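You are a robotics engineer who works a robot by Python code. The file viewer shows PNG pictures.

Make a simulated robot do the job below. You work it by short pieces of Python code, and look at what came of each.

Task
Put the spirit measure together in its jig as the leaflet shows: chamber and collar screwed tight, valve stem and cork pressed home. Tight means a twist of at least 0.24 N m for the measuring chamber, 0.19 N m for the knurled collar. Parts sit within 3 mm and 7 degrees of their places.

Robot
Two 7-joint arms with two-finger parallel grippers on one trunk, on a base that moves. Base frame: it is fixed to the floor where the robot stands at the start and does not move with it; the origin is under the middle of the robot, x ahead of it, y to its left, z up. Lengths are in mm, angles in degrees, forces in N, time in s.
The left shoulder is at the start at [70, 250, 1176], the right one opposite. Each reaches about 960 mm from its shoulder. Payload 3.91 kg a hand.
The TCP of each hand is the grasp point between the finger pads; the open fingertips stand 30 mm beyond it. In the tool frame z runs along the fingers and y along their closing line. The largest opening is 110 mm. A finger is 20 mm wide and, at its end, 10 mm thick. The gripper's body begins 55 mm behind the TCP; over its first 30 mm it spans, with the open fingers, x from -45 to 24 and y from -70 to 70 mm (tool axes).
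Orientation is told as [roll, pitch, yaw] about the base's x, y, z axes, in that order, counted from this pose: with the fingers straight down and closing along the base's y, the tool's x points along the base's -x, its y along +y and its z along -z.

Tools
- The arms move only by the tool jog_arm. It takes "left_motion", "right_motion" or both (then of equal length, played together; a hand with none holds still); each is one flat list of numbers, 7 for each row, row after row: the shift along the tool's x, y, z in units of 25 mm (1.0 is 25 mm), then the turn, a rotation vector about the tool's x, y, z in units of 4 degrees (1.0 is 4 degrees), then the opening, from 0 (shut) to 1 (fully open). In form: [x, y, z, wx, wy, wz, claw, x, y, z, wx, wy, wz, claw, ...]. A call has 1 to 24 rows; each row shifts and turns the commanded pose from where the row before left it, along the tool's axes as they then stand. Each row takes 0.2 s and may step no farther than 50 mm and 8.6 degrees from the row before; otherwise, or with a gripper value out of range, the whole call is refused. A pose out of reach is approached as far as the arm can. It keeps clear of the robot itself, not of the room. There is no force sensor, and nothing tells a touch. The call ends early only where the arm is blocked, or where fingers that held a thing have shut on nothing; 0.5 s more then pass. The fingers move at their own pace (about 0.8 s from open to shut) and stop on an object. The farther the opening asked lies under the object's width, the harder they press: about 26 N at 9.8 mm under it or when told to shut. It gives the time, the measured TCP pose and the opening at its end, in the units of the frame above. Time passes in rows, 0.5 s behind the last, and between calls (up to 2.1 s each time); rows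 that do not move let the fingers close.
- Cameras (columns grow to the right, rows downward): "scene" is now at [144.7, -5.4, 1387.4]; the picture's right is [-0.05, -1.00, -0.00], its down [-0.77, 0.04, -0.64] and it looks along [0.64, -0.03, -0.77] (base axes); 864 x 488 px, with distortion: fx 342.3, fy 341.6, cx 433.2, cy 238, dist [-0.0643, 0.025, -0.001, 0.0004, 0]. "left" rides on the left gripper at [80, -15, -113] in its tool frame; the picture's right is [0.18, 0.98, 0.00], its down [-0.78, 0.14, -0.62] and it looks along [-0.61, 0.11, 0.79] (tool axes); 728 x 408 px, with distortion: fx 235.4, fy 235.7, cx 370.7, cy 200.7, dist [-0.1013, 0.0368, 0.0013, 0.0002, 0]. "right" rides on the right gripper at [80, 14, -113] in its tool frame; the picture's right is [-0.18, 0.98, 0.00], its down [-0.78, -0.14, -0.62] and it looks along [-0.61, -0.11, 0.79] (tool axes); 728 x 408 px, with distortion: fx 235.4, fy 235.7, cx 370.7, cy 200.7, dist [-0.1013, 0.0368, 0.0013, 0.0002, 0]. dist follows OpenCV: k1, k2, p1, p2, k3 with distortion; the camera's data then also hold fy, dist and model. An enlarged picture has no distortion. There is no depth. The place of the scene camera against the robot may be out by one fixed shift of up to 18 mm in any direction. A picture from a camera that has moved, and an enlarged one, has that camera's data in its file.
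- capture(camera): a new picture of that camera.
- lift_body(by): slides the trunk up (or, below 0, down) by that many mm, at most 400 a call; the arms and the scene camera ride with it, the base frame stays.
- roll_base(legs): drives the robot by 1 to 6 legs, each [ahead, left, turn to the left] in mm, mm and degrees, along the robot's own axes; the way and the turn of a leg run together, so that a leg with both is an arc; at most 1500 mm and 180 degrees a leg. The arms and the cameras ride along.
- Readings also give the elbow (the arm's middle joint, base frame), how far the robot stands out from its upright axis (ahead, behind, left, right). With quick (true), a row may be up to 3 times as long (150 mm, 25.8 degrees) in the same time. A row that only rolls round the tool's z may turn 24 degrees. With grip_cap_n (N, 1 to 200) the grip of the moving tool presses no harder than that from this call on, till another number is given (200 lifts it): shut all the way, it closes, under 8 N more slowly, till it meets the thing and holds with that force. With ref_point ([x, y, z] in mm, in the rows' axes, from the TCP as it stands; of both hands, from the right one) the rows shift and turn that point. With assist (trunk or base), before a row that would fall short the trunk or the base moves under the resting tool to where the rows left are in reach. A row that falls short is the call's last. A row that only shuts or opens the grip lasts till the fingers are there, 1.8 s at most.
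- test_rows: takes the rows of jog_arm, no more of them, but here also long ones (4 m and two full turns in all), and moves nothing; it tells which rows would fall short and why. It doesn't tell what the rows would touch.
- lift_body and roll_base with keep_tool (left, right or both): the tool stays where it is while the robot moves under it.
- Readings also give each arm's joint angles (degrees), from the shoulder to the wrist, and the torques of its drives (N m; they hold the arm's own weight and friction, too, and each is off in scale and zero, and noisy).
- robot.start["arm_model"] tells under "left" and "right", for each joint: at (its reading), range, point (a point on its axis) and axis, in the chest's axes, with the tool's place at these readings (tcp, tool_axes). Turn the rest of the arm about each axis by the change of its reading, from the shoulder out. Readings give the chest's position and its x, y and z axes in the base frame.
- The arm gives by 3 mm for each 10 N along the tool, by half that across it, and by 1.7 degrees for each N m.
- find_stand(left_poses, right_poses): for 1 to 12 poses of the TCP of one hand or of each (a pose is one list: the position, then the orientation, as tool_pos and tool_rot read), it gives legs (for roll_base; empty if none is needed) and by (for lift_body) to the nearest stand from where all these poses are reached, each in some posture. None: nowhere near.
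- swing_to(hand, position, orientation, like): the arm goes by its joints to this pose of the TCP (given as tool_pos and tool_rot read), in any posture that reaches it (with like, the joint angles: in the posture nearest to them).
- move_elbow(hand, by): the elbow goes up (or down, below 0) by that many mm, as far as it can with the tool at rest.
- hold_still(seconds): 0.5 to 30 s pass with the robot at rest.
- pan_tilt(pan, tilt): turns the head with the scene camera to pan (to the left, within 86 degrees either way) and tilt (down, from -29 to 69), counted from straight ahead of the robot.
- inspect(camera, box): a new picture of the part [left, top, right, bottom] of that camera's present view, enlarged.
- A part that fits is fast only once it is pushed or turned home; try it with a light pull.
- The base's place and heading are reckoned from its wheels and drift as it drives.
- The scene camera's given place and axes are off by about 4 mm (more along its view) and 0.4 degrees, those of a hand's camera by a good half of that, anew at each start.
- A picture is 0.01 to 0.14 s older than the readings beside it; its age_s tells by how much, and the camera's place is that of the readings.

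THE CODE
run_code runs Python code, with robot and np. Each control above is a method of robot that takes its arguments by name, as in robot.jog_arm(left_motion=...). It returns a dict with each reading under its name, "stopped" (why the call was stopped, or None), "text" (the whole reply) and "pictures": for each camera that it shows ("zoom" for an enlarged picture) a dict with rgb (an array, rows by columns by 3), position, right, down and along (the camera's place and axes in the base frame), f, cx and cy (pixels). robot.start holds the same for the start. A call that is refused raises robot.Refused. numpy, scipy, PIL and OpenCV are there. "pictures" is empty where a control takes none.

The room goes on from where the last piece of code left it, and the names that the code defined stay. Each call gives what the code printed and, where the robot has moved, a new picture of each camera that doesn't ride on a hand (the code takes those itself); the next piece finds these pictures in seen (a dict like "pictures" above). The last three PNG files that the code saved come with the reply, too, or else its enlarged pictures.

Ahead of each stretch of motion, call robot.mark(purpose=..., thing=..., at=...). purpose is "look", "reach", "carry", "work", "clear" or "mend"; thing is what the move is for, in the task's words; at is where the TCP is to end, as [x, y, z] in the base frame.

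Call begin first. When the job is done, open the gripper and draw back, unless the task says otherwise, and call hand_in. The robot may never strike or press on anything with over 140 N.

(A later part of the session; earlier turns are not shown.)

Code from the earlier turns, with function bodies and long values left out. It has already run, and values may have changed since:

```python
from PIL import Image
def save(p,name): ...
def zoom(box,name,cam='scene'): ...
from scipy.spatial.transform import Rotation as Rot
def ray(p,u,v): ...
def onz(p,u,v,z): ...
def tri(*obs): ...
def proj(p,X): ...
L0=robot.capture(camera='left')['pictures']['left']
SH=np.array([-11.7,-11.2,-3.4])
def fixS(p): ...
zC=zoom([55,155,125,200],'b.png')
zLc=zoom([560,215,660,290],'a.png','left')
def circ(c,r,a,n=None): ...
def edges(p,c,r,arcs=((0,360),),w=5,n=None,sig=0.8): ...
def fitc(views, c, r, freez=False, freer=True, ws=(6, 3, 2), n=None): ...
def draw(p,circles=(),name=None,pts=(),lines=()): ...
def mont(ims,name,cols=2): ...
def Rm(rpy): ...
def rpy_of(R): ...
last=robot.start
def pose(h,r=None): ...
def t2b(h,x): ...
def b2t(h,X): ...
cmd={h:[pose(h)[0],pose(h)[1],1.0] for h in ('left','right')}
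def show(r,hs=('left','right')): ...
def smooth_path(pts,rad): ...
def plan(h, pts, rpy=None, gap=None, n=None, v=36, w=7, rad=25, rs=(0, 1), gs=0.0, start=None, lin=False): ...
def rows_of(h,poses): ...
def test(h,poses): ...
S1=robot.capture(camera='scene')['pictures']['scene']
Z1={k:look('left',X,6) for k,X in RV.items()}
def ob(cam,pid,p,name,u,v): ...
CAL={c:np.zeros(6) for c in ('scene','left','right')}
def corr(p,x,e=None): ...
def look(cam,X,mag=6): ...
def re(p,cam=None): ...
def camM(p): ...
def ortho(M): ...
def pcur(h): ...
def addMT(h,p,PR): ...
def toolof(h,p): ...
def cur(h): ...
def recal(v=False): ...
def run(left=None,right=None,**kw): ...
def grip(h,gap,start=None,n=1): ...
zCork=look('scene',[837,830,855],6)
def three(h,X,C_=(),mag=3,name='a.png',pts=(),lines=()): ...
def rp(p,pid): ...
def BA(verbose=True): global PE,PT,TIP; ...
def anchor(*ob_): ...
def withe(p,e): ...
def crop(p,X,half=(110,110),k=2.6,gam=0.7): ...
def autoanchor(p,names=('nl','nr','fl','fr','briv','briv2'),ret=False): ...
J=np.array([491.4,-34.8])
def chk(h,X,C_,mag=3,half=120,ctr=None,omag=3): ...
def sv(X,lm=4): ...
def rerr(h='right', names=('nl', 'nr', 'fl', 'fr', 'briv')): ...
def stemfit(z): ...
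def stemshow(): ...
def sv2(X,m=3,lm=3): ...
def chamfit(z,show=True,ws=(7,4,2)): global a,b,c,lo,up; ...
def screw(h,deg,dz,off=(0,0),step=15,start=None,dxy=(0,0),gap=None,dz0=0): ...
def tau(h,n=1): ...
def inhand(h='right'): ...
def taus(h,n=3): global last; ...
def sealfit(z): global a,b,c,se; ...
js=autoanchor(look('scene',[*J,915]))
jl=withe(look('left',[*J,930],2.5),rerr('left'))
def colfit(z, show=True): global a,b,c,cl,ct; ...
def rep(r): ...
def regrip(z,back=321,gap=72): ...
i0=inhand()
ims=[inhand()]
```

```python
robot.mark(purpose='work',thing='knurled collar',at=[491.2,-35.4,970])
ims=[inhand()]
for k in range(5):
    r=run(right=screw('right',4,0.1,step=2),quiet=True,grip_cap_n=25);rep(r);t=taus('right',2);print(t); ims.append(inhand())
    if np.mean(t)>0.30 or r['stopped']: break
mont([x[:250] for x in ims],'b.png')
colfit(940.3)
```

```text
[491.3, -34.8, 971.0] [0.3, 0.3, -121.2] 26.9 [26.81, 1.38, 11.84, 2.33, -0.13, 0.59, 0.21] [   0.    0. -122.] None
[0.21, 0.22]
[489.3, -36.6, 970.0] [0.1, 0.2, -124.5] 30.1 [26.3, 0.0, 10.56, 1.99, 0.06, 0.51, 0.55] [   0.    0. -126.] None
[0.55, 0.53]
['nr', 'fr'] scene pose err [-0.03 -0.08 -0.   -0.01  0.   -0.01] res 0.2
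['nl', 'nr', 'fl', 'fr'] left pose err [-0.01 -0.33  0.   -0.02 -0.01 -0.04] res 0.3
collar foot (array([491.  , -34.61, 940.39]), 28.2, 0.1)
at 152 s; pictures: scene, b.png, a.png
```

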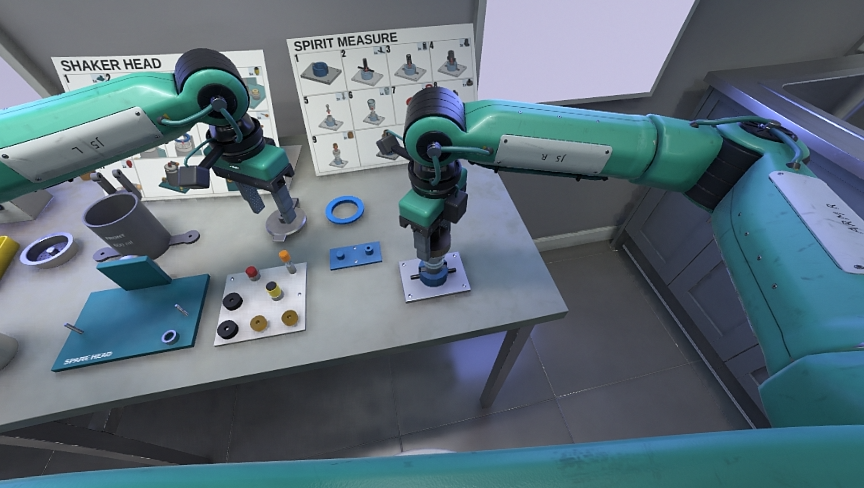

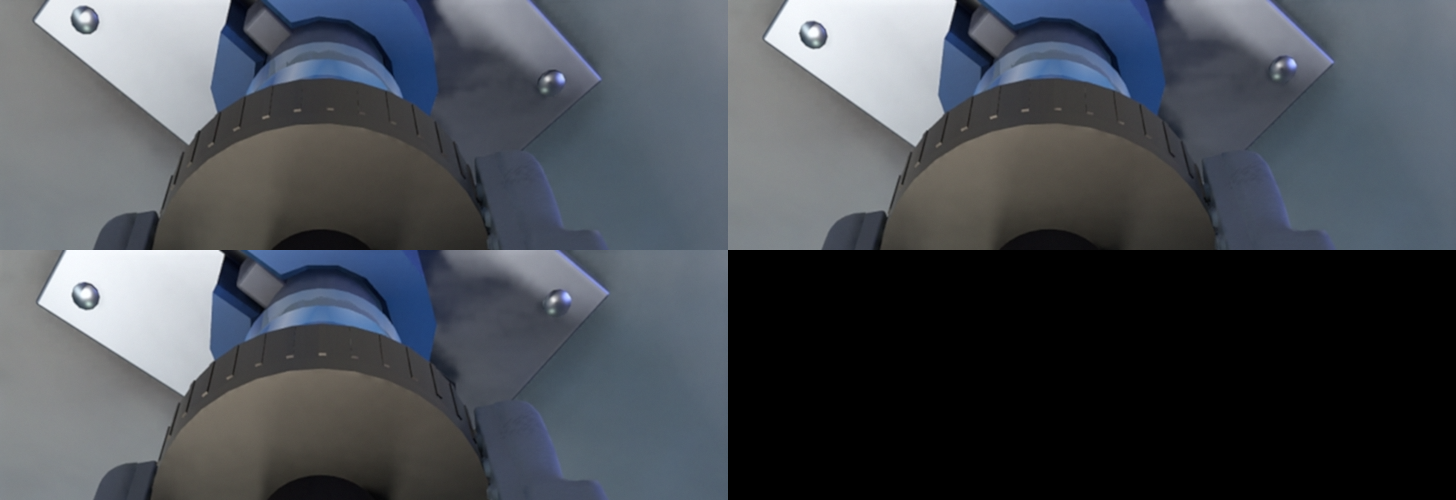

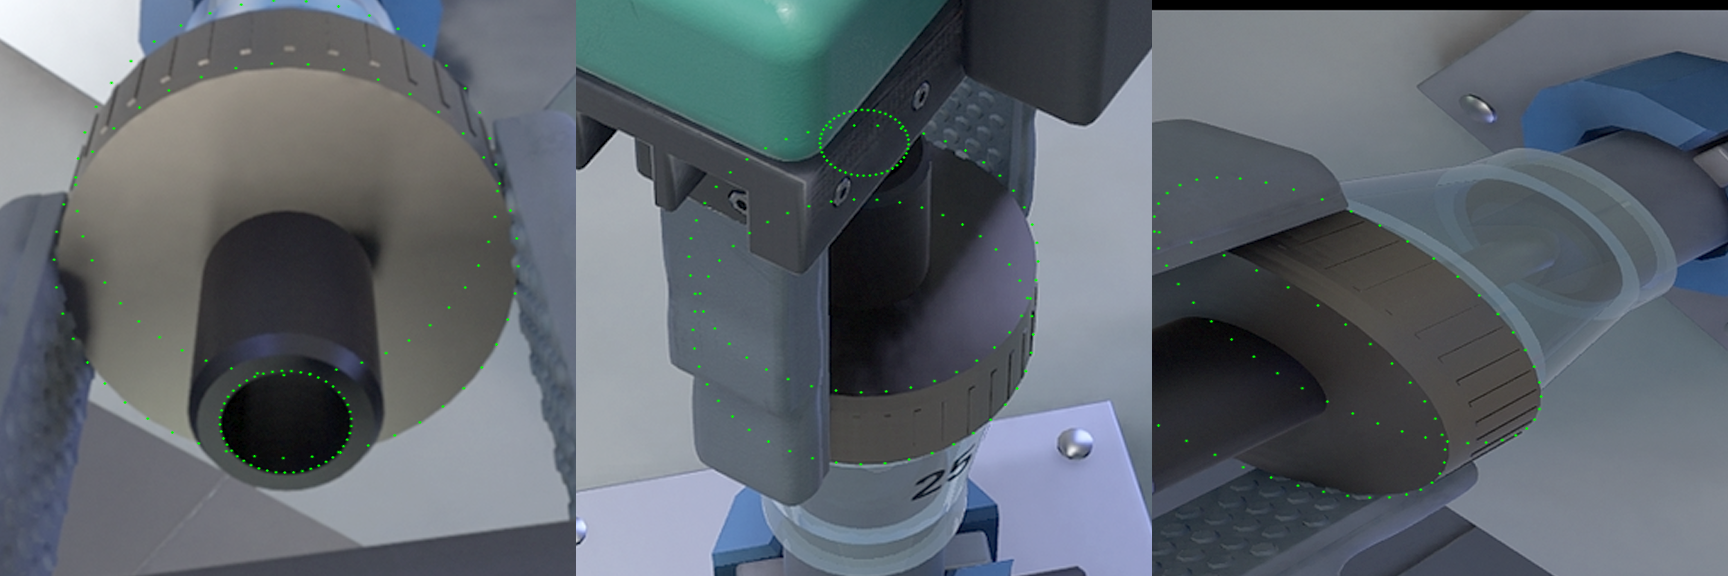

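```python
zk=re(zCork)
lc=corr(zLc,CAL['left'],PE['left',0])
for zz in (866,870,874):
    print(fitc([(zk,None)],onz(zk,408,216,zz),13,False,True,ws=(8,4,2)),fitc([(zk,None)],onz(zk,408,216,zz),10,False,True,ws=(4,2)))
k0=fitc([(zk,None)],onz(zk,408,216,870),13,False,True,ws=(8,4,2))
C_=[k0[:2],([*k0[0][:2],839.7],16)]
zc=corr(fixS(zC),CAL['scene'])
mont([draw(crop(zk,k0[0]-[0,0,15],(140,100),3),C_),draw(crop(lc,k0[0]-[0,0,15],(140,100),3),C_),draw(zc,C_)],'a.png')
save(robot.capture(camera='left')['pictures']['left'],'b.png')
print(robot.find_stand(left_poses=[[837,830,885,0,0,10],[837,830,1080,0,0,10]])['text'])
print(robot.find_stand(left_poses=[[837,830,885,0,0,10],[837,830,1080,0,0,10],[491,-35,1000,0,0,0]])['text'])
sc=corr(fixS(robot.capture(camera='scene')['pictures']['scene']),CAL['scene'])
for n,q in {'edge r':(566,312),'edge m':(300,372),'edge l':(2,426),'leaf2 br':(286,194),'leaf2 bl~':(143,201)}.items(): print(n,onz(sc,*q,840).round())
print(last['stands out'])
```

```text
(array([839.42, 823.03, 866.  ]), 10.8, 0.075) (array([839.42, 823.02, 866.  ]), 10.8, 0.1)
(array([833.95, 816.51, 870.  ]), 10.71, 0.062) (array([833.95, 816.51, 870.  ]), 10.71, 0.07)
(array([828.47, 810.01, 874.  ]), 10.63, 0.063) (array([828.47, 809.99, 874.  ]), 10.63, 0.077)
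legs: [[300.0, 225.0, 0.0]]
by: 0.0
legs: [[225.0, 225.0, 0.0], [0.0, 0.0, -15.0]]
by: 0.0
edge r [ 405. -265.  840.]
edge m [324. 185. 840.]
edge l [267. 598. 840.]
leaf2 br [740. 297. 840.]
leaf2 bl~ [736. 635. 840.]
[596.0, 290.0, 616.0, 469.0]
at 152 s; pictures: scene, a.png, b.png
```

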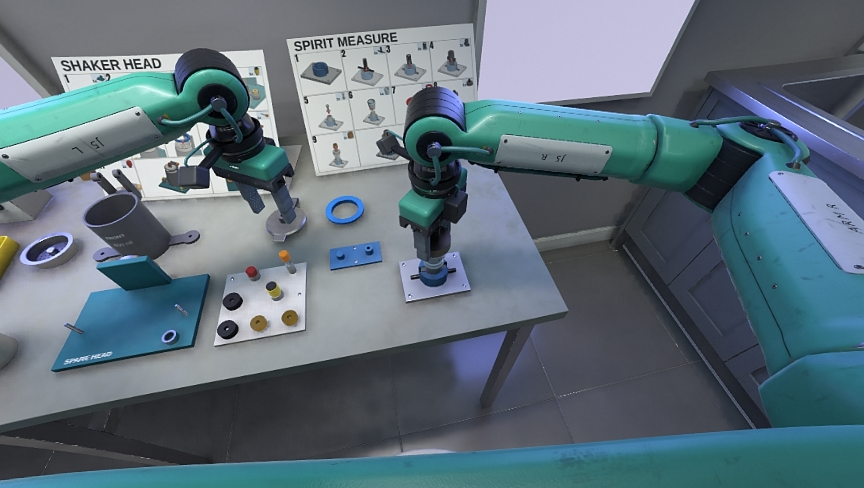

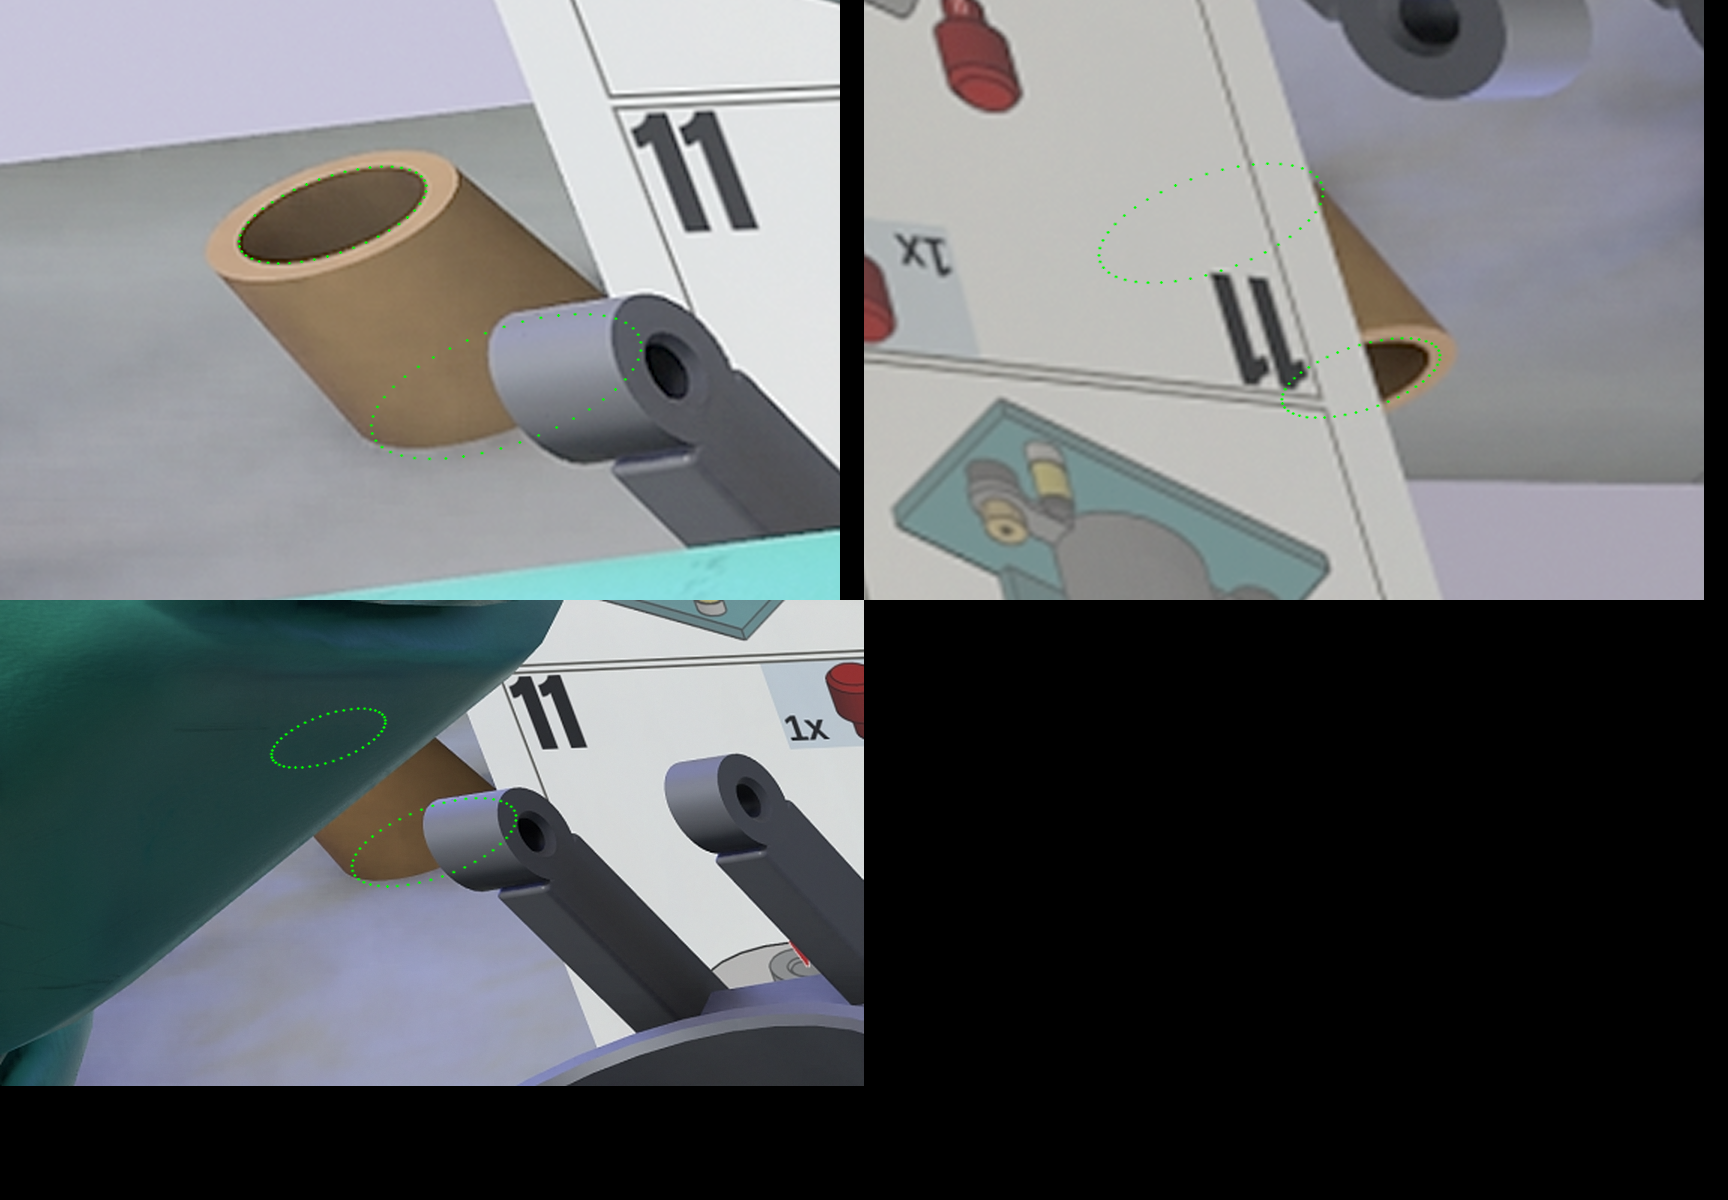

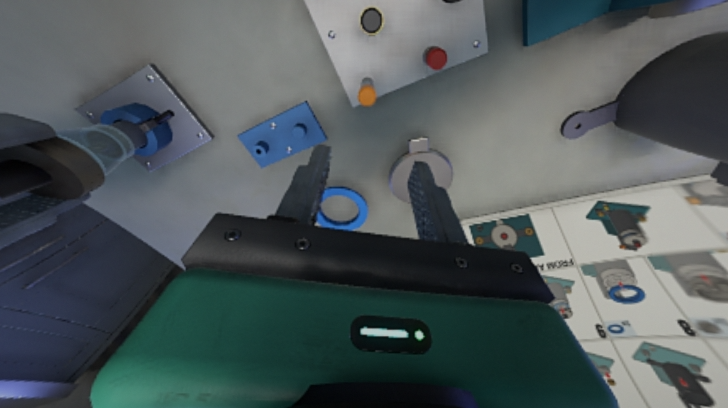

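```python
robot.mark(purpose='clear',thing='knurled collar',at=[620,-340,1060])
r=run(right=grip('right',80),quiet=True,grip_cap_n=200)
P0=cmd['right'][0]
p1=plan('right',[[P0[0],P0[1],1045],[620,-340,1060]],[0,0,12],v=38,w=17,rad=25,rs=(0.12,1));print(len(p1),test('right',p1),[p[0].round() for p in p1[:6]])
r=run(right=p1)
js=autoanchor(look('scene',[*J,925]));jl=withe(look('left',[*J,930],2.5),rerr('left'))
TT=fitc([(js,None)],[491,-34.7,986.2],6.9,False,ws=(8,4,2));print('tube',TT)
mont([draw(js,[TT[:2]]),jl['rgb']],'a.png')
robot.mark(purpose='look',thing='cork',at=[540,225,1000])
r=robot.pan_tilt(pan=62,tilt=52);last=r;print(r['text'])
```

```text
15 every row is in reach [array([491., -35., 981.]), array([491., -35., 999.]), array([ 491.,  -35., 1023.]), array([ 497.,  -48., 1044.]), array([ 509.,  -77., 1047.]), array([ 522., -108., 1049.])]
Traceback (most recent call last):
  File "code78", line 5, in <module>
    r=run(right=p1)
  File "code19", line 14, in run
    r=_run(left,right,**kw)
  File "code12", line 39, in run
    r=robot.jog_arm(**{h+'_motion':rows_of(h,p[i:i+24]) for h,p in d.items()},**kw); last=r; hist.append(r)
Refused: row 4 steps farther than a row can; nothing moved
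at 153 s; pictures: scene
```

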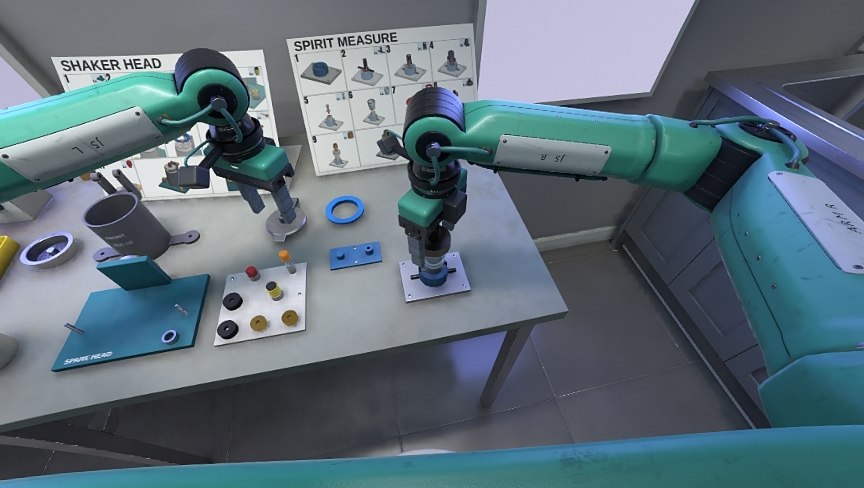

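```python
robot.mark(purpose='clear',thing='knurled collar',at=[620,-340,1060])
p1=plan('right',[[P0[0],P0[1],1045],[620,-340,1060]],[0,0,12],n=23,rad=25)
r=run(right=p1)
js=autoanchor(look('scene',[*J,925]));jl=withe(look('left',[*J,930],2.5),rerr('left'))
TT=fitc([(js,None)],[491,-34.7,986.2],6.9,False,ws=(8,4,2));print('tube',TT)
mont([draw(js,[TT[:2]]),jl['rgb']],'a.png')
SA=robot.capture(camera='scene')['pictures']['scene']
robot.mark(purpose='look',thing='cork',at=[540,225,1000])
r=robot.pan_tilt(pan=62,tilt=52);last=r;print(r['text'])
```

```text
t 158.6 stopped None chest [4.6, -0.0, 1174.1]
right [620.5, -339.7, 1060.1] [0.1, 0.1, 11.8] gap 79.5 q [87.8, 53.1, -75.3, 93.6, -90.7, 102.7, -151.7] tau [26.44, 0.51, 11.72, 1.57, -0.17, 0.51, 0.04] el [325.5, -556.8, 1169.6]
right err [0.5 0.3 0.1] [ 0.08  0.12 -0.2 ]
right now [ 618.8  -339.16 1060.96] [ 0.12 -0.07 11.96] err [-1.2   0.84  0.96]
['nr', 'fl', 'fr'] scene pose err [-0.09 -0.06 -0.06 -0.01  0.01 -0.  ] res 0.3
['nl', 'nr', 'fl', 'fr'] left pose err [ 0.2  -0.43  0.03 -0.   -0.03  0.03] res 0.4
tube (array([489.89, -34.69, 986.2 ]), 6.85, 0.046)
clock: 160.3
left_tool_pos: [543.2, 227.4, 1001.6]
left_tool_rot: [0.0, 0.2, -23.9]
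left_finger_gap: 54.4
left_joint angles: [86.1, 49.5, -82.0, 111.0, -90.7, 95.6, -142.6]
left_joint torques: [24.93, 1.04, 8.68, 1.26, -0.13, 0.06, -0.1]
left_elbow: [341.4, 542.3, 1160.1]
right_tool_pos: [620.5, -339.8, 1060.0]
right_tool_rot: [0.1, 0.1, 11.8]
right_finger_gap: 79.5
right_joint angles: [87.8, 53.1, -75.3, 93.6, -90.7, 102.7, -151.7]
right_joint torques: [26.47, 0.72, 11.9, 1.67, -0.14, 0.52, 0.0]
right_elbow: [325.5, -556.8, 1169.6]
trunk travel left (down, up): [-611.0, 329.0]
robot x, y, heading: [1.1, -0.9, 0.1]
stands out: [674.0, 290.0, 615.0, 638.0]
chest position: [4.6, -0.0, 1174.1]
chest axes: [[1.0, 0.0, -0.004], [0.0, 1.0, 0.0002], [0.004, -0.0002, 1.0]]
head pan, tilt: [62.1, 52.1]
at 160 s; pictures: scene, a.png
```

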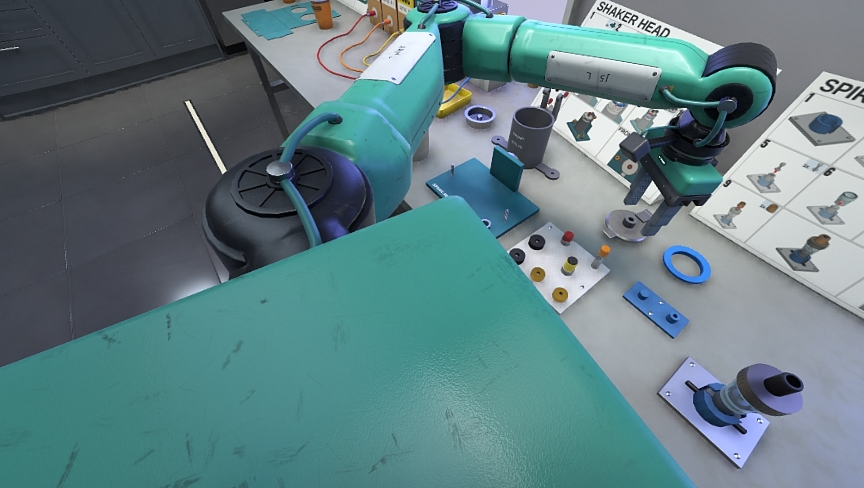

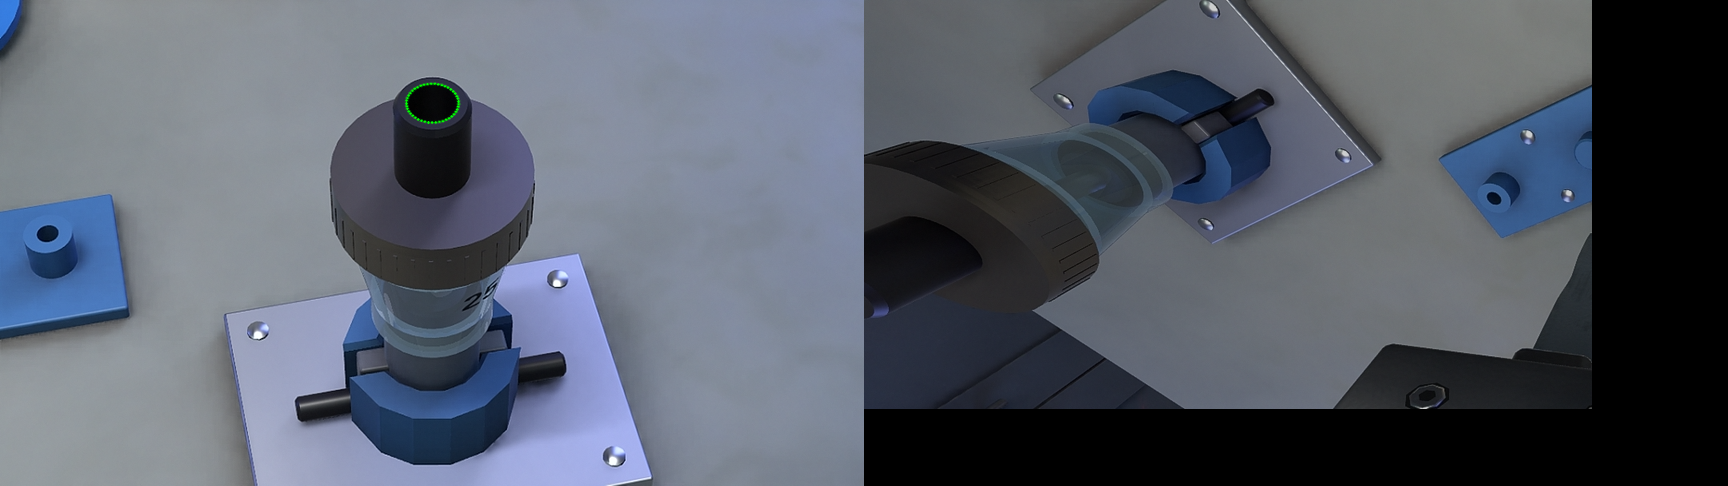

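```python
sA=corr(fixS(SA),CAL['scene']); sB=corr(fixS(robot.capture(camera='scene')['pictures']['scene']),CAL['scene']); print(sB['position'])
print('right leg foot',onz(sA,487,405,0).round(),'top',onz(sA,520,330,790).round())
print('mid leg',[onz(sA,*q,z).round() for q,z in (((3,436),790),((190,463),300),((190,463),400),((190,463),200))],onz(sB,400,207,790).round())
print('far leg',onz(sB,250,50,800).round(),onz(sB,287,138,0).round())
print('floor seen',[onz(sB,*q,0).round() for q in ((0,365),(100,328),(215,283),(200,200))])
l1=dict(L0);l1.update({k:Z1['nl'][k] for k in ('position','right','down','along')})
print('floor seen by hand cam',[onz(l1,*q,0).round() for q in ((520,5),(728,0),(728,360),(600,200),(500,70))],'base arc',[onz(l1,*q,z).round() for q in ((434,2),(470,20),(518,6)) for z in (100,300)])
print('jig check',onz(sB,741,467,848).round(1),onz(sB,690,357,848).round(1),PT['cfl'])
z1=zoom([400,40,620,180],'a.png'); z2=zoom([200,0,460,150],'b.png')
```

```text
[  83.4861436    67.86873115 1376.90565211]
right leg foot [ 455. -239.    0.] top [ 398. -191.  790.]
mid leg [array([265., 641., 790.]), array([273., 639., 300.]), array([261., 578., 400.]), array([286., 699., 200.])] [272. 589. 790.]
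far leg [  97. 1632.  800.] [ 117. 2231.    0.]
floor seen [array([-1279.,  1261.,     0.]), array([-941., 1257.,    0.]), array([-454., 1260.,    0.]), array([-469., 1888.,    0.])]
floor seen by hand cam [array([-38., 361.,   0.]), array([-491.,  859.,    0.]), array([-365., 5413.,    0.]), array([ -17., 1601.,    0.]), array([116., 508.,   0.])] base arc [array([203., 127., 100.]), array([244., 106., 300.]), array([144., 250., 100.]), array([197., 203., 300.]), array([  9., 327., 100.]), array([ 91., 264., 300.])]
jig check [453.8 -99.7 848. ] [521.5  29.2 848. ] [526.05511481  30.85667003 847.14766835]
at 160 s; pictures: a.png, b.png
```

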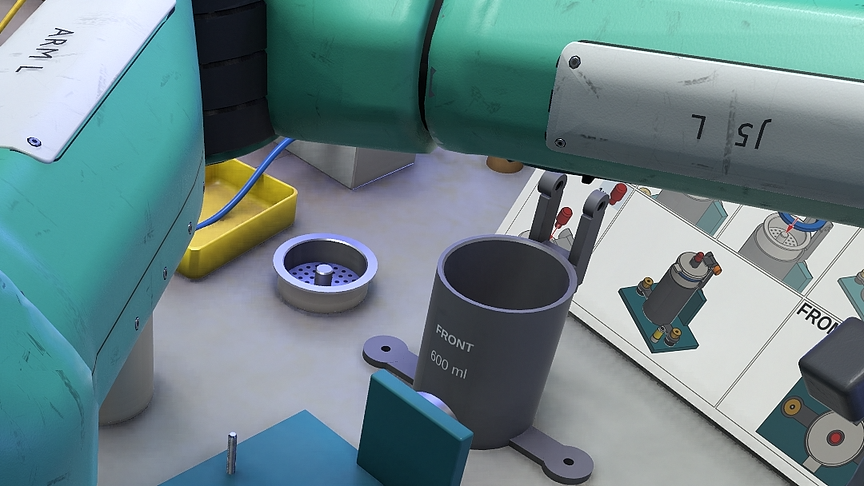

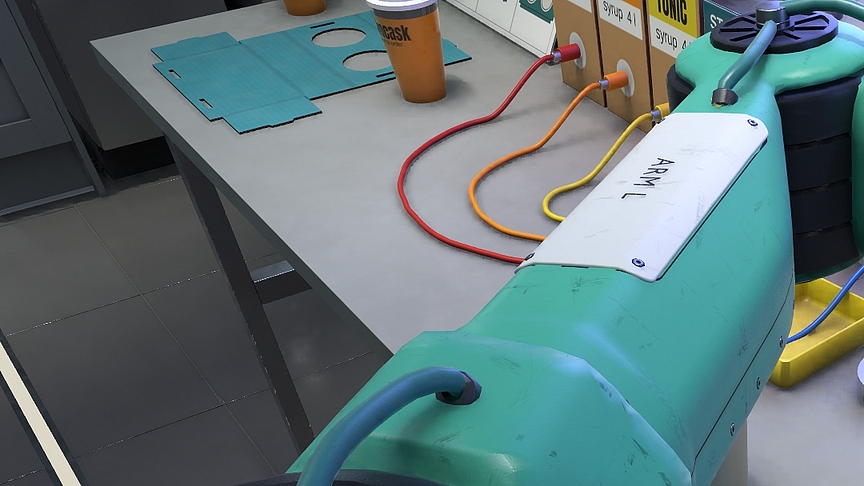

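```python
robot.mark(purpose='reach',thing='cork',at=[580,200,1090])
p1=plan('left',[580,200,1090],[0,0,62],gap=60,w=8);print(len(p1),test('left',p1))
r=run(left=p1)
LB=corr(robot.capture(camera='left')['pictures']['left'],CAL['left']); save(LB,'a.png')
z1=look('left',[370,700,950],2.5);z2=look('left',[800,820,900],3);mont([z1['rgb'],z2['rgb']],'b.png')
```

```text
15 every row is in reach
t 163.6 stopped None chest [4.7, -0.2, 1173.7]
left [580.3, 199.8, 1093.3] [-0.2, 0.2, 62.2] gap 59.7 q [94.3, 42.3, -79.2, 101.5, -84.2, 102.3, -57.7] tau [27.1, 0.22, 9.22, 0.47, -0.22, -0.19, -0.06] el [378.3, 506.9, 1200.3]
left err [ 0.3 -0.2  3.3] [-0.27 -0.08  0.2 ]
left now [ 581.47  201.25 1090.72] [-0.18  0.13 62.2 ] err [1.47 1.25 0.72]
at 164 s; pictures: scene, a.png, b.png
```

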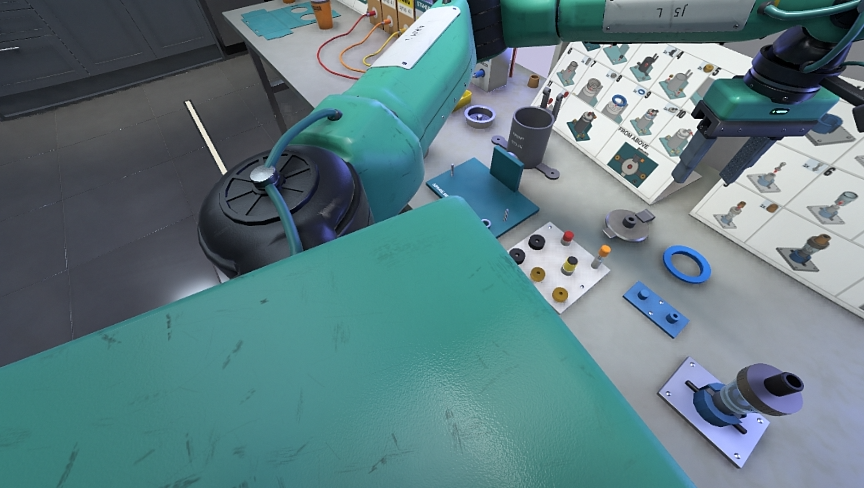

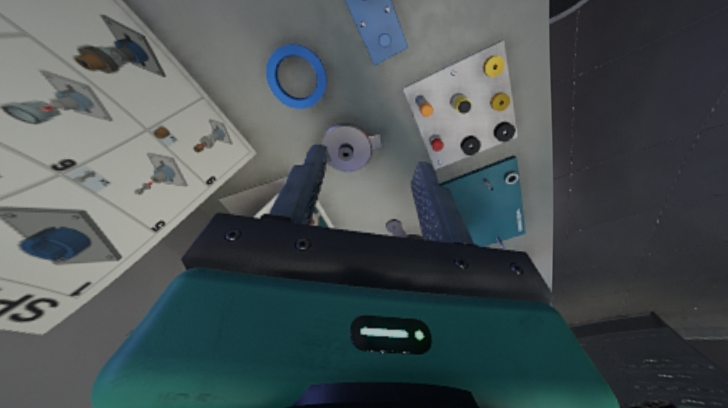

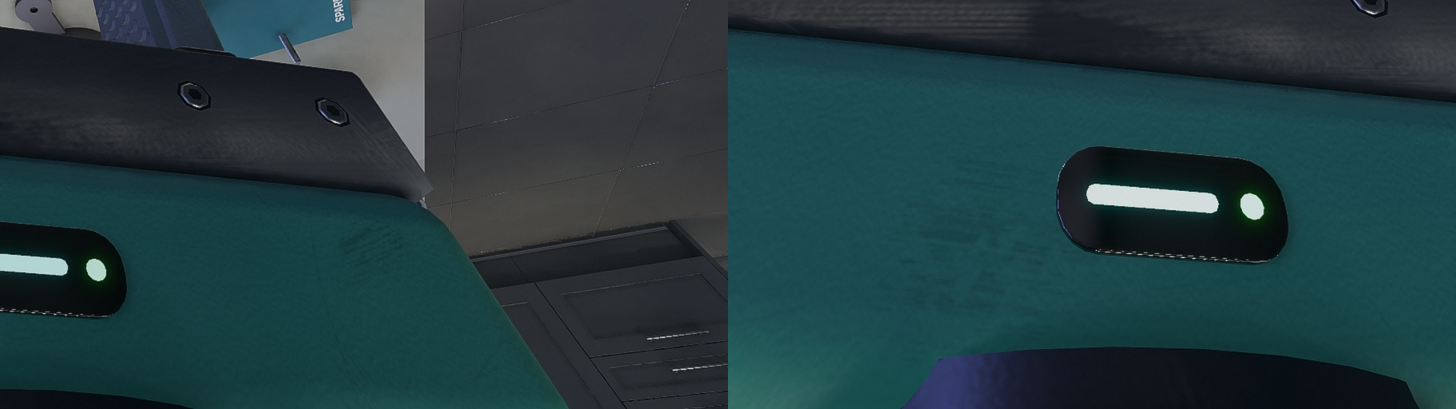

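```python
import glob,json
print(proj(LB,[[370,700,z] for z in (840,950,1050,1100,1200)]).round())
fs=sorted(glob.glob('*.png'));print(len(fs),fs[:12])
im=Image.open([f for f in fs if 'left' in f][3]);print(im.info)
```

```text
[[507. 266.]
 [528. 307.]
 [555. 357.]
 [575. 391.]
 [656. 517.]]
3 ['a.png', 'b.png', 'c.png']
Traceback (most recent call last):
  File "code82", line 4, in <module>
    im=Image.open([f for f in fs if 'left' in f][3]);print(im.info)
                  ~~~~~~~~~~~~~~~~~~~~~~~~~~~~~~^^^
IndexError: list index out of range
at 164 s; pictures: none, as the robot has not moved
```

```python
print('cabinet foot',onz(sA,620,245,0).round(),onz(sA,780,425,0).round(),'counter edge',onz(sA,715,88,900).round(),onz(sA,860,178,900).round())
robot.mark(purpose='reach',thing='cork',at=[600,-127,1090])
r=robot.roll_base(legs=[[0,0,-31]]);last=r;print(r['text'])
```

```text
cabinet foot [ 1188. -1061.     0.] [  311. -1317.     0.] counter edge [1092. -937.  900.] [  660. -1003.   900.]
clock: 165.3
left_tool_pos: [599.0, -129.4, 1093.8]
left_tool_rot: [0.0, 0.1, 30.9]
left_finger_gap: 59.7
left_joint angles: [94.4, 42.3, -79.3, 101.5, -84.2, 102.5, -57.8]
left_joint torques: [27.42, 1.24, 9.12, -0.19, -0.25, 0.02, -0.07]
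left_elbow: [585.9, 237.8, 1200.7]
right_tool_pos: [351.1, -612.5, 1058.8]
right_tool_rot: [0.3, -0.1, -19.3]
right_finger_gap: 79.5
right_joint angles: [87.8, 53.1, -75.3, 93.6, -90.6, 102.7, -151.7]
right_joint torques: [26.08, -1.46, 11.73, 1.59, -0.12, 0.45, -0.02]
right_elbow: [-14.2, -644.4, 1169.1]
trunk travel left (down, up): [-609.0, 331.0]
robot x, y, heading: [-1.2, 3.0, -31.4]
stands out: [673.0, 290.0, 580.0, 640.0]
chest position: [2.5, -3.8, 1173.9]
chest axes: [[0.8546, -0.5192, -0.004], [0.5192, 0.8547, 0.0016], [0.0026, -0.0035, 1.0]]
head pan, tilt: [62.1, 52.1]
at 165 s; pictures: scene
```

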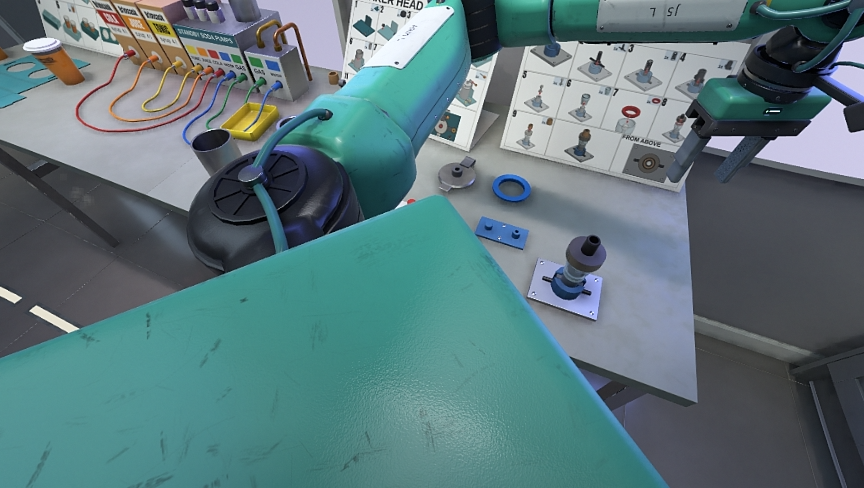

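```python
def fixS(p):
    q=dict(p); q['position']=np.array(p['position'])+Rot.from_euler('z',last['robot x, y, heading'][2]-0.1,degrees=True).apply(SH); return q
sC=corr(fixS(robot.capture(camera='scene')['pictures']['scene']),CAL['scene']);print(sC['position'],proj(sC,[PT['cfl'],PT['cfr'],[836.5,819.5,868]]).round(1))
tb=onz(sB,419,151,840);print('tin foot',tb.round(),onz(sA,0,350,840).round())
for z in (950,980,1000,1020): print(z,onz(sC,211,141,z).round())
zz=robot.inspect(camera='scene',box=[215,0,400,115])['pictures']['zoom'];zP=corr(fixS(zz),CAL['scene']);save(zP,'a.png')
print('pipe foot',onz(zk,228,318,840).round(),'box corner',onz(sB,489,91,840).round(),onz(sB,505,85,840).round())
print('jug rim',[onz(sA,109,209,z).round() for z in (930,950)],onz(sB,532,118,940).round(),'hinge',[onz(sA,95,176,z).round() for z in (950,970,990)])
print('leaflet2 top left',onz(corr(S1,CAL['scene']) | {'position':sA['position']},51,57,1104).round(),'bottom left',onz(sB,527,107,840).round())
```

```text
[ 105.79309796   13.17446613 1376.60929742] [[539.  255.3]
 [603.1 274.6]
 [330.2  74.3]]
tin foot [377. 696. 840.] [382. 689. 840.]
950 [375. 718. 950.]
980 [356. 669. 980.]
1000 [ 344.  636. 1000.]
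1020 [ 331.  603. 1020.]
pipe foot [808. 897. 840.] box corner [694. 857. 840.] [759. 864. 840.]
jug rim [array([617., 582., 930.]), array([595., 555., 950.])] [601. 566. 940.] hinge [array([694., 639., 950.]), array([668., 608., 970.]), array([642., 578., 990.])]
leaflet2 top left [ 882.  715. 1104.] bottom left [742. 732. 840.]
at 165 s; pictures: a.png
```

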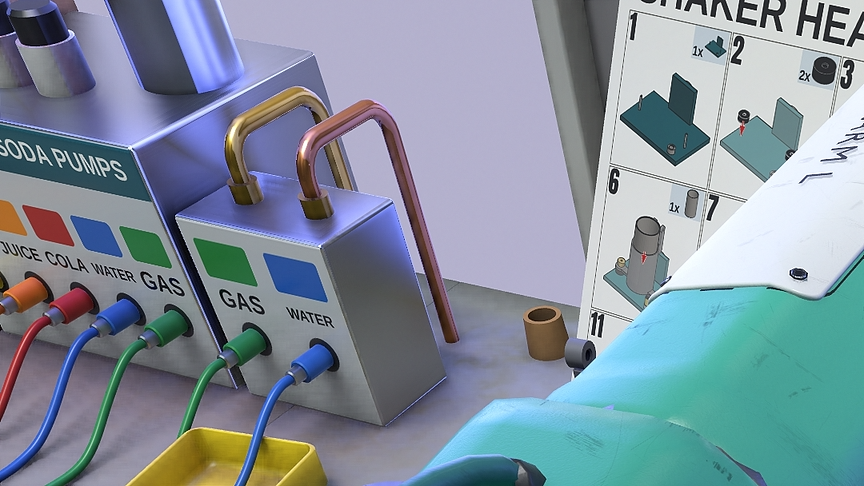

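```python
robot.mark(purpose='reach',thing='cork',at=[590,251,1094])
r=robot.roll_base(legs=[[-206,320,0]]);last=r;print(r['text'])
sD=corr(fixS(robot.capture(camera='scene')['pictures']['scene']),CAL['scene']);print(sD['position'],proj(sD,[PT['cfl'],PT['cfr'],[836.5,819.5,868]]).round(1))
zQ=look('scene',[800,850,930],4);save(zQ,'a.png')
```

```text
clock: 168.1
left_tool_pos: [592.9, 251.5, 1092.5]
left_tool_rot: [-0.1, 0.1, 30.3]
left_finger_gap: 59.7
left_joint angles: [94.3, 42.3, -79.3, 101.6, -84.2, 102.5, -57.8]
left_joint torques: [27.74, 0.25, 9.05, -0.23, -0.19, -0.11, -0.15]
left_elbow: [583.6, 614.9, 1203.1]
right_tool_pos: [342.4, -228.2, 1060.1]
right_tool_rot: [0.1, 0.1, -19.9]
right_finger_gap: 79.5
right_joint angles: [87.8, 53.1, -75.3, 93.6, -90.6, 102.8, -151.6]
right_joint torques: [26.85, 0.83, 11.78, 1.34, -0.2, 0.5, -0.03]
right_elbow: [-23.9, -259.2, 1169.5]
trunk travel left (down, up): [-609.0, 331.0]
robot x, y, heading: [-5.9, 389.8, -31.8]
stands out: [673.0, 290.0, 582.0, 638.0]
chest position: [-1.3, 383.7, 1173.7]
chest axes: [[0.8496, -0.5274, -0.0038], [0.5274, 0.8496, 0.0], [0.0032, -0.002, 1.0]]
head pan, tilt: [62.1, 52.1]
[ 102.19412525  400.27569023 1376.60472058] [[764.4 350.3]
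 [857.9 379. ]
 [435.8 107. ]]
at 168 s; pictures: scene, a.png
```

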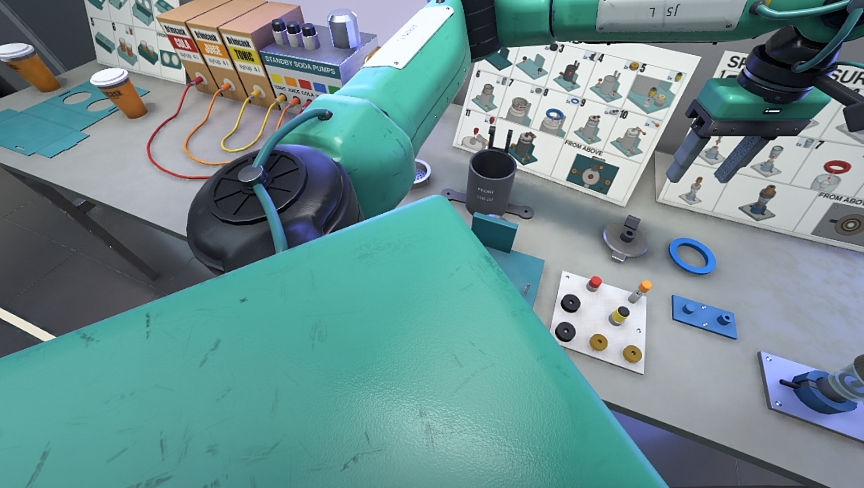

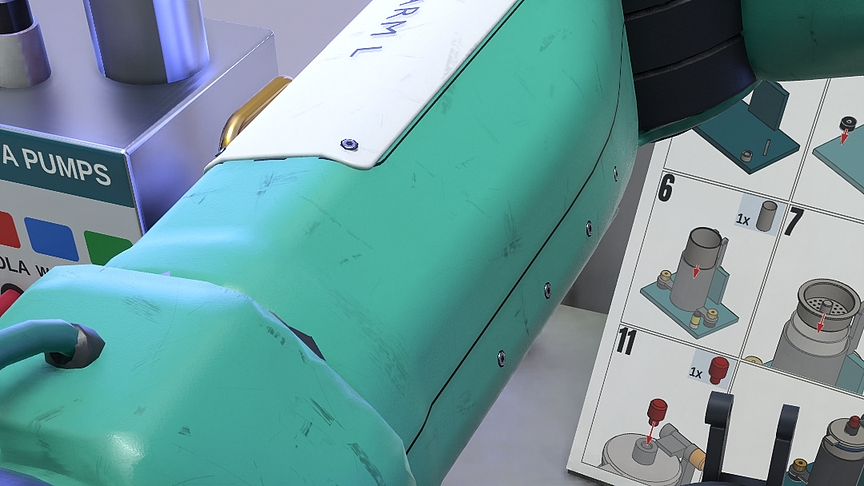

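```python
def vert(p,foot,u,v):
    o,d=ray(p,u,v);t=((foot[:2]-o[:2])@d[:2])/(d[:2]@d[:2]);return (o+t*d).round()
f_=onz(zP,452,338,840);print('pipe',f_.round(),vert(zP,f_,385,112))
for q0,q1 in (((386,426),(318,247)),((446,376),(393,200))):
    f_=onz(zP,*q0,840);print('box',f_.round(),vert(zP,f_,*q1))
print('cork',onz(zP,542,314,868).round(1))
print('soda',tri((zP,133,148),(zQ,127,150)),tri((zP,313,52),(zQ,272,32)))
print('leaflet',onz(zQ,567,468,842).round(),tri((zP,613,180),(zQ,666,187)),tri((zP,597,323),(zQ,626,340)))
def resync(h):
    P1,R1=pose(h);P2,R2=cur(h);cmd[h][0]=(P1+P2)/2;cmd[h][1]=ortho(R1+R2)
resync('left');resync('right')
p1=plan('left',[[690,700,1095],[826,813,1080],[828,814,1040]],[0,0,27],gap=56,v=42,rad=70);p2=plan('left',[837,820,880],start=p1[-1]);print(len(p1),test('left',p1+p2))
p3=plan('left',[[830,815,1090],[650,600,1100],[491,-35,1080],[491,-35,1000]],[0,0,0],start=p2[-1],v=42);print(test('left',p1+p2+p3))
```

```text
pipe [819. 897. 840.] [ 819.  897. 1001.]
box [697. 847. 840.] [695. 849. 968.]
box [773. 859. 840.] [773. 859. 967.]
cork [845.3 816.7 868. ]
soda (array([ 684.6,  993.5, 1004.3]), [0.9, 0.9]) (array([ 870.2, 1021.3, 1003.7]), [0.2, 0.2])
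leaflet [742. 716. 842.] (array([831.7, 704.2, 991.4]), [0.2, 0.2]) (array([788.3, 702.4, 914. ]), [0.1, 0.1])
22 every row is in reach
every row is in reach
at 168 s; pictures: scene
```

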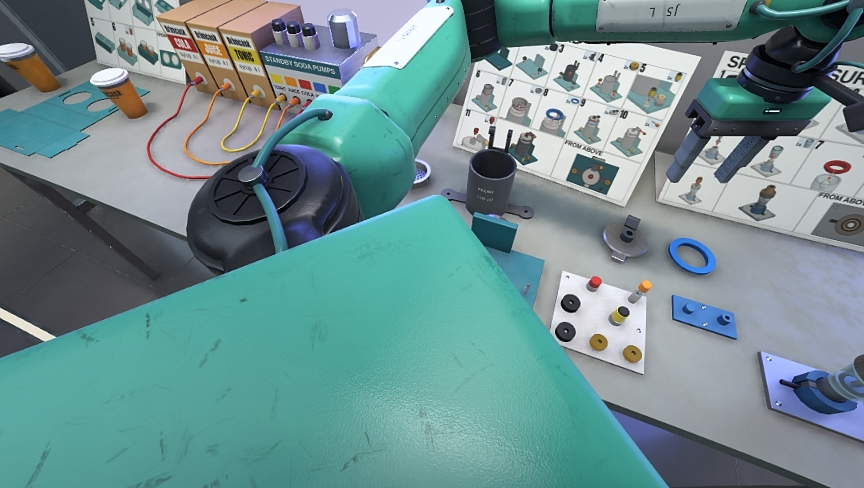

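```python
robot.mark(purpose='reach',thing='cork',at=[828,814,1040])
r=run(left=p1)
LB=corr(robot.capture(camera='left')['pictures']['left'],CAL['left'])
a=look('left',[840,818,860],4);b=look('scene',[835,820,930],4)
mont([LB['rgb'],draw(a,[([840,818,868],14)]),b['rgb']],'a.png')
```

```text
t 173.0 stopped None chest [-0.7, 384.8, 1174.6]
left [829.5, 814.5, 1036.6] [-0.3, 0.0, 27.1] gap 55.6 q [88.3, 81.7, -78.2, 59.4, -95.2, 98.3, -143.7] tau [16.66, 1.88, 7.95, 1.9, -0.19, -0.06, 0.0] el [457.9, 856.6, 1175.7]
left err [ 1.5  0.5 -3.4] [-0.27 -0.14  0.1 ]
left now [ 829.27  815.47 1036.83] [-1.300e-01 -2.000e-02  2.721e+01] err [ 1.27  1.47 -3.17]
at 173 s; pictures: scene, a.png
```

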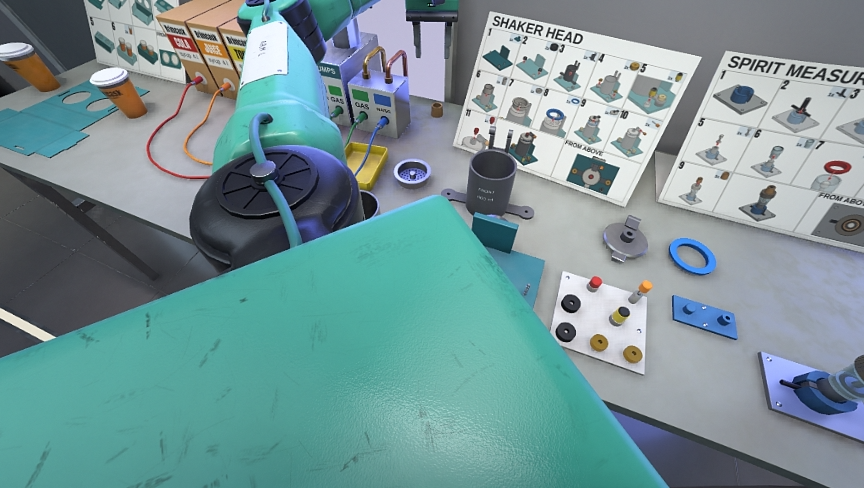

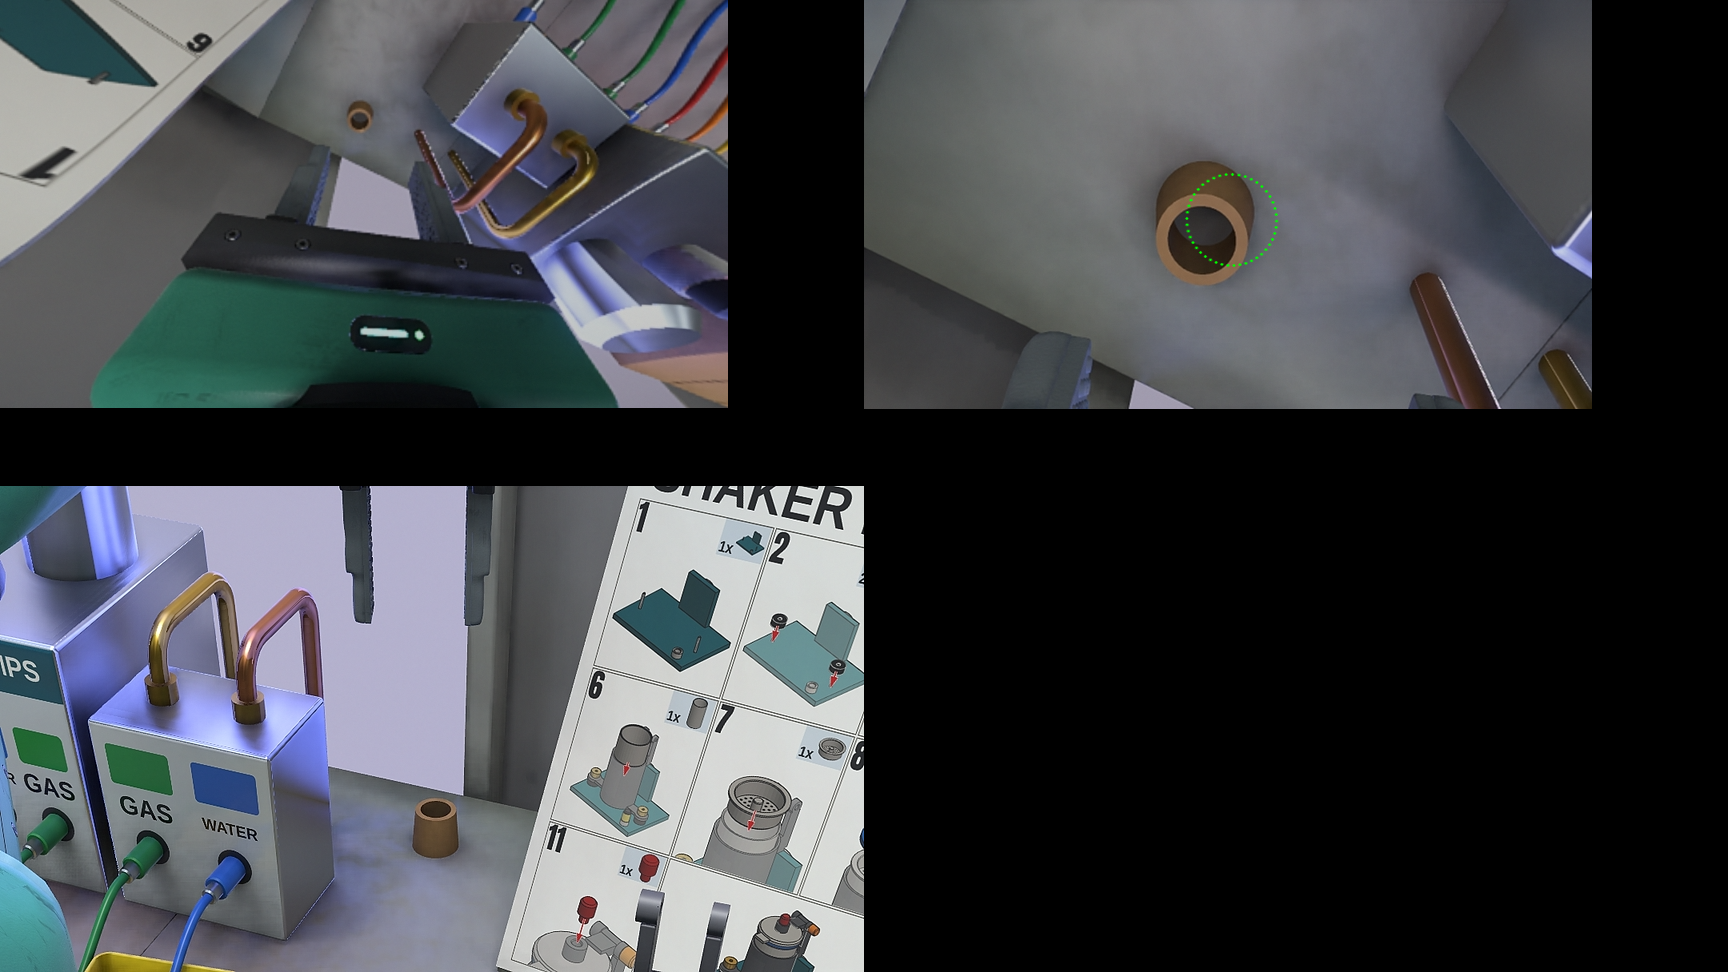

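```python
a=look('left',[847,812,860],6)
kb=fitc([(a,((120,300),))],[847.5,812.5,839.7],17,False,True,ws=(10,5,2));print('foot',kb)
for z in (866,868,870,872):
    print(z,fitc([(a,None)],onz(a,*proj(a,[848,812.5,868])[0],z),10.6,False,True,ws=(8,4,2)))
ki=fitc([(a,None)],[848,812.5,869],10.6,False,True,ws=(8,4,2));ko=fitc([(a,None)],ki[0],14.2,False,True,ws=(4,2));print(ko)
a4=look('left',[840,818,860],4);pf=onz(a4,561,289,840);print('pipe foot',pf.round(),'top',vert(LB,pf,460,205),'box corner',onz(a4,583,107,840).round(),'table edge',onz(a4,0,249,840).round(),onz(a4,300,394,840).round())
print('pipe in tool',Rm([0,0,27]).T@(pf-ko[0]),Rm([0,0,20]).T@(pf-ko[0]))
mont([draw(a,[kb[:2],ki[:2],ko[:2]]),look('scene',t2b('left',[0,0,-60]),3)['rgb']],'a.png')
P,R=cur('left')
for q,xx in (((183,262),24),((552,302),24),((213,213),24),((528,254),24),((92,385),24),((615,395),24)):
    o,d=ray(LB,*q);o=R.T@(o-P);d=R.T@d;print(q,(o+d*(xx-o[0])/d[0]).round())
```

```text
foot (array([846.11, 811.4 , 839.7 ]), 14.68, 0.184)
866 (array([848.84, 811.61, 866.  ]), 10.92, 0.203)
868 (array([848.21, 811.32, 868.  ]), 10.86, 0.229)
870 (array([847.66, 810.98, 870.  ]), 10.75, 0.209)
872 (array([846.73, 812.02, 872.  ]), 11.35, 0.166)
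(array([847.36, 811.71, 869.  ]), 14.32, 0.166)
pipe foot [824. 893. 840.] top [ 816.  896. 1001.] box corner [777. 856. 840.] table edge [934. 727. 840.] [916. 842. 840.]
pipe in tool [-16.27729927  82.88078258  29.        ] [-6.0553442  84.24670557 29.        ]
(183, 262) [ 24. -53. -76.]
(552, 302) [ 24.  51. -77.]
(213, 213) [ 24. -55. -57.]
(528, 254) [ 24.  54. -58.]
(92, 385) [  24.  -52. -100.]
(615, 395) [ 24.  51. -98.]
at 173 s; pictures: a.png
```

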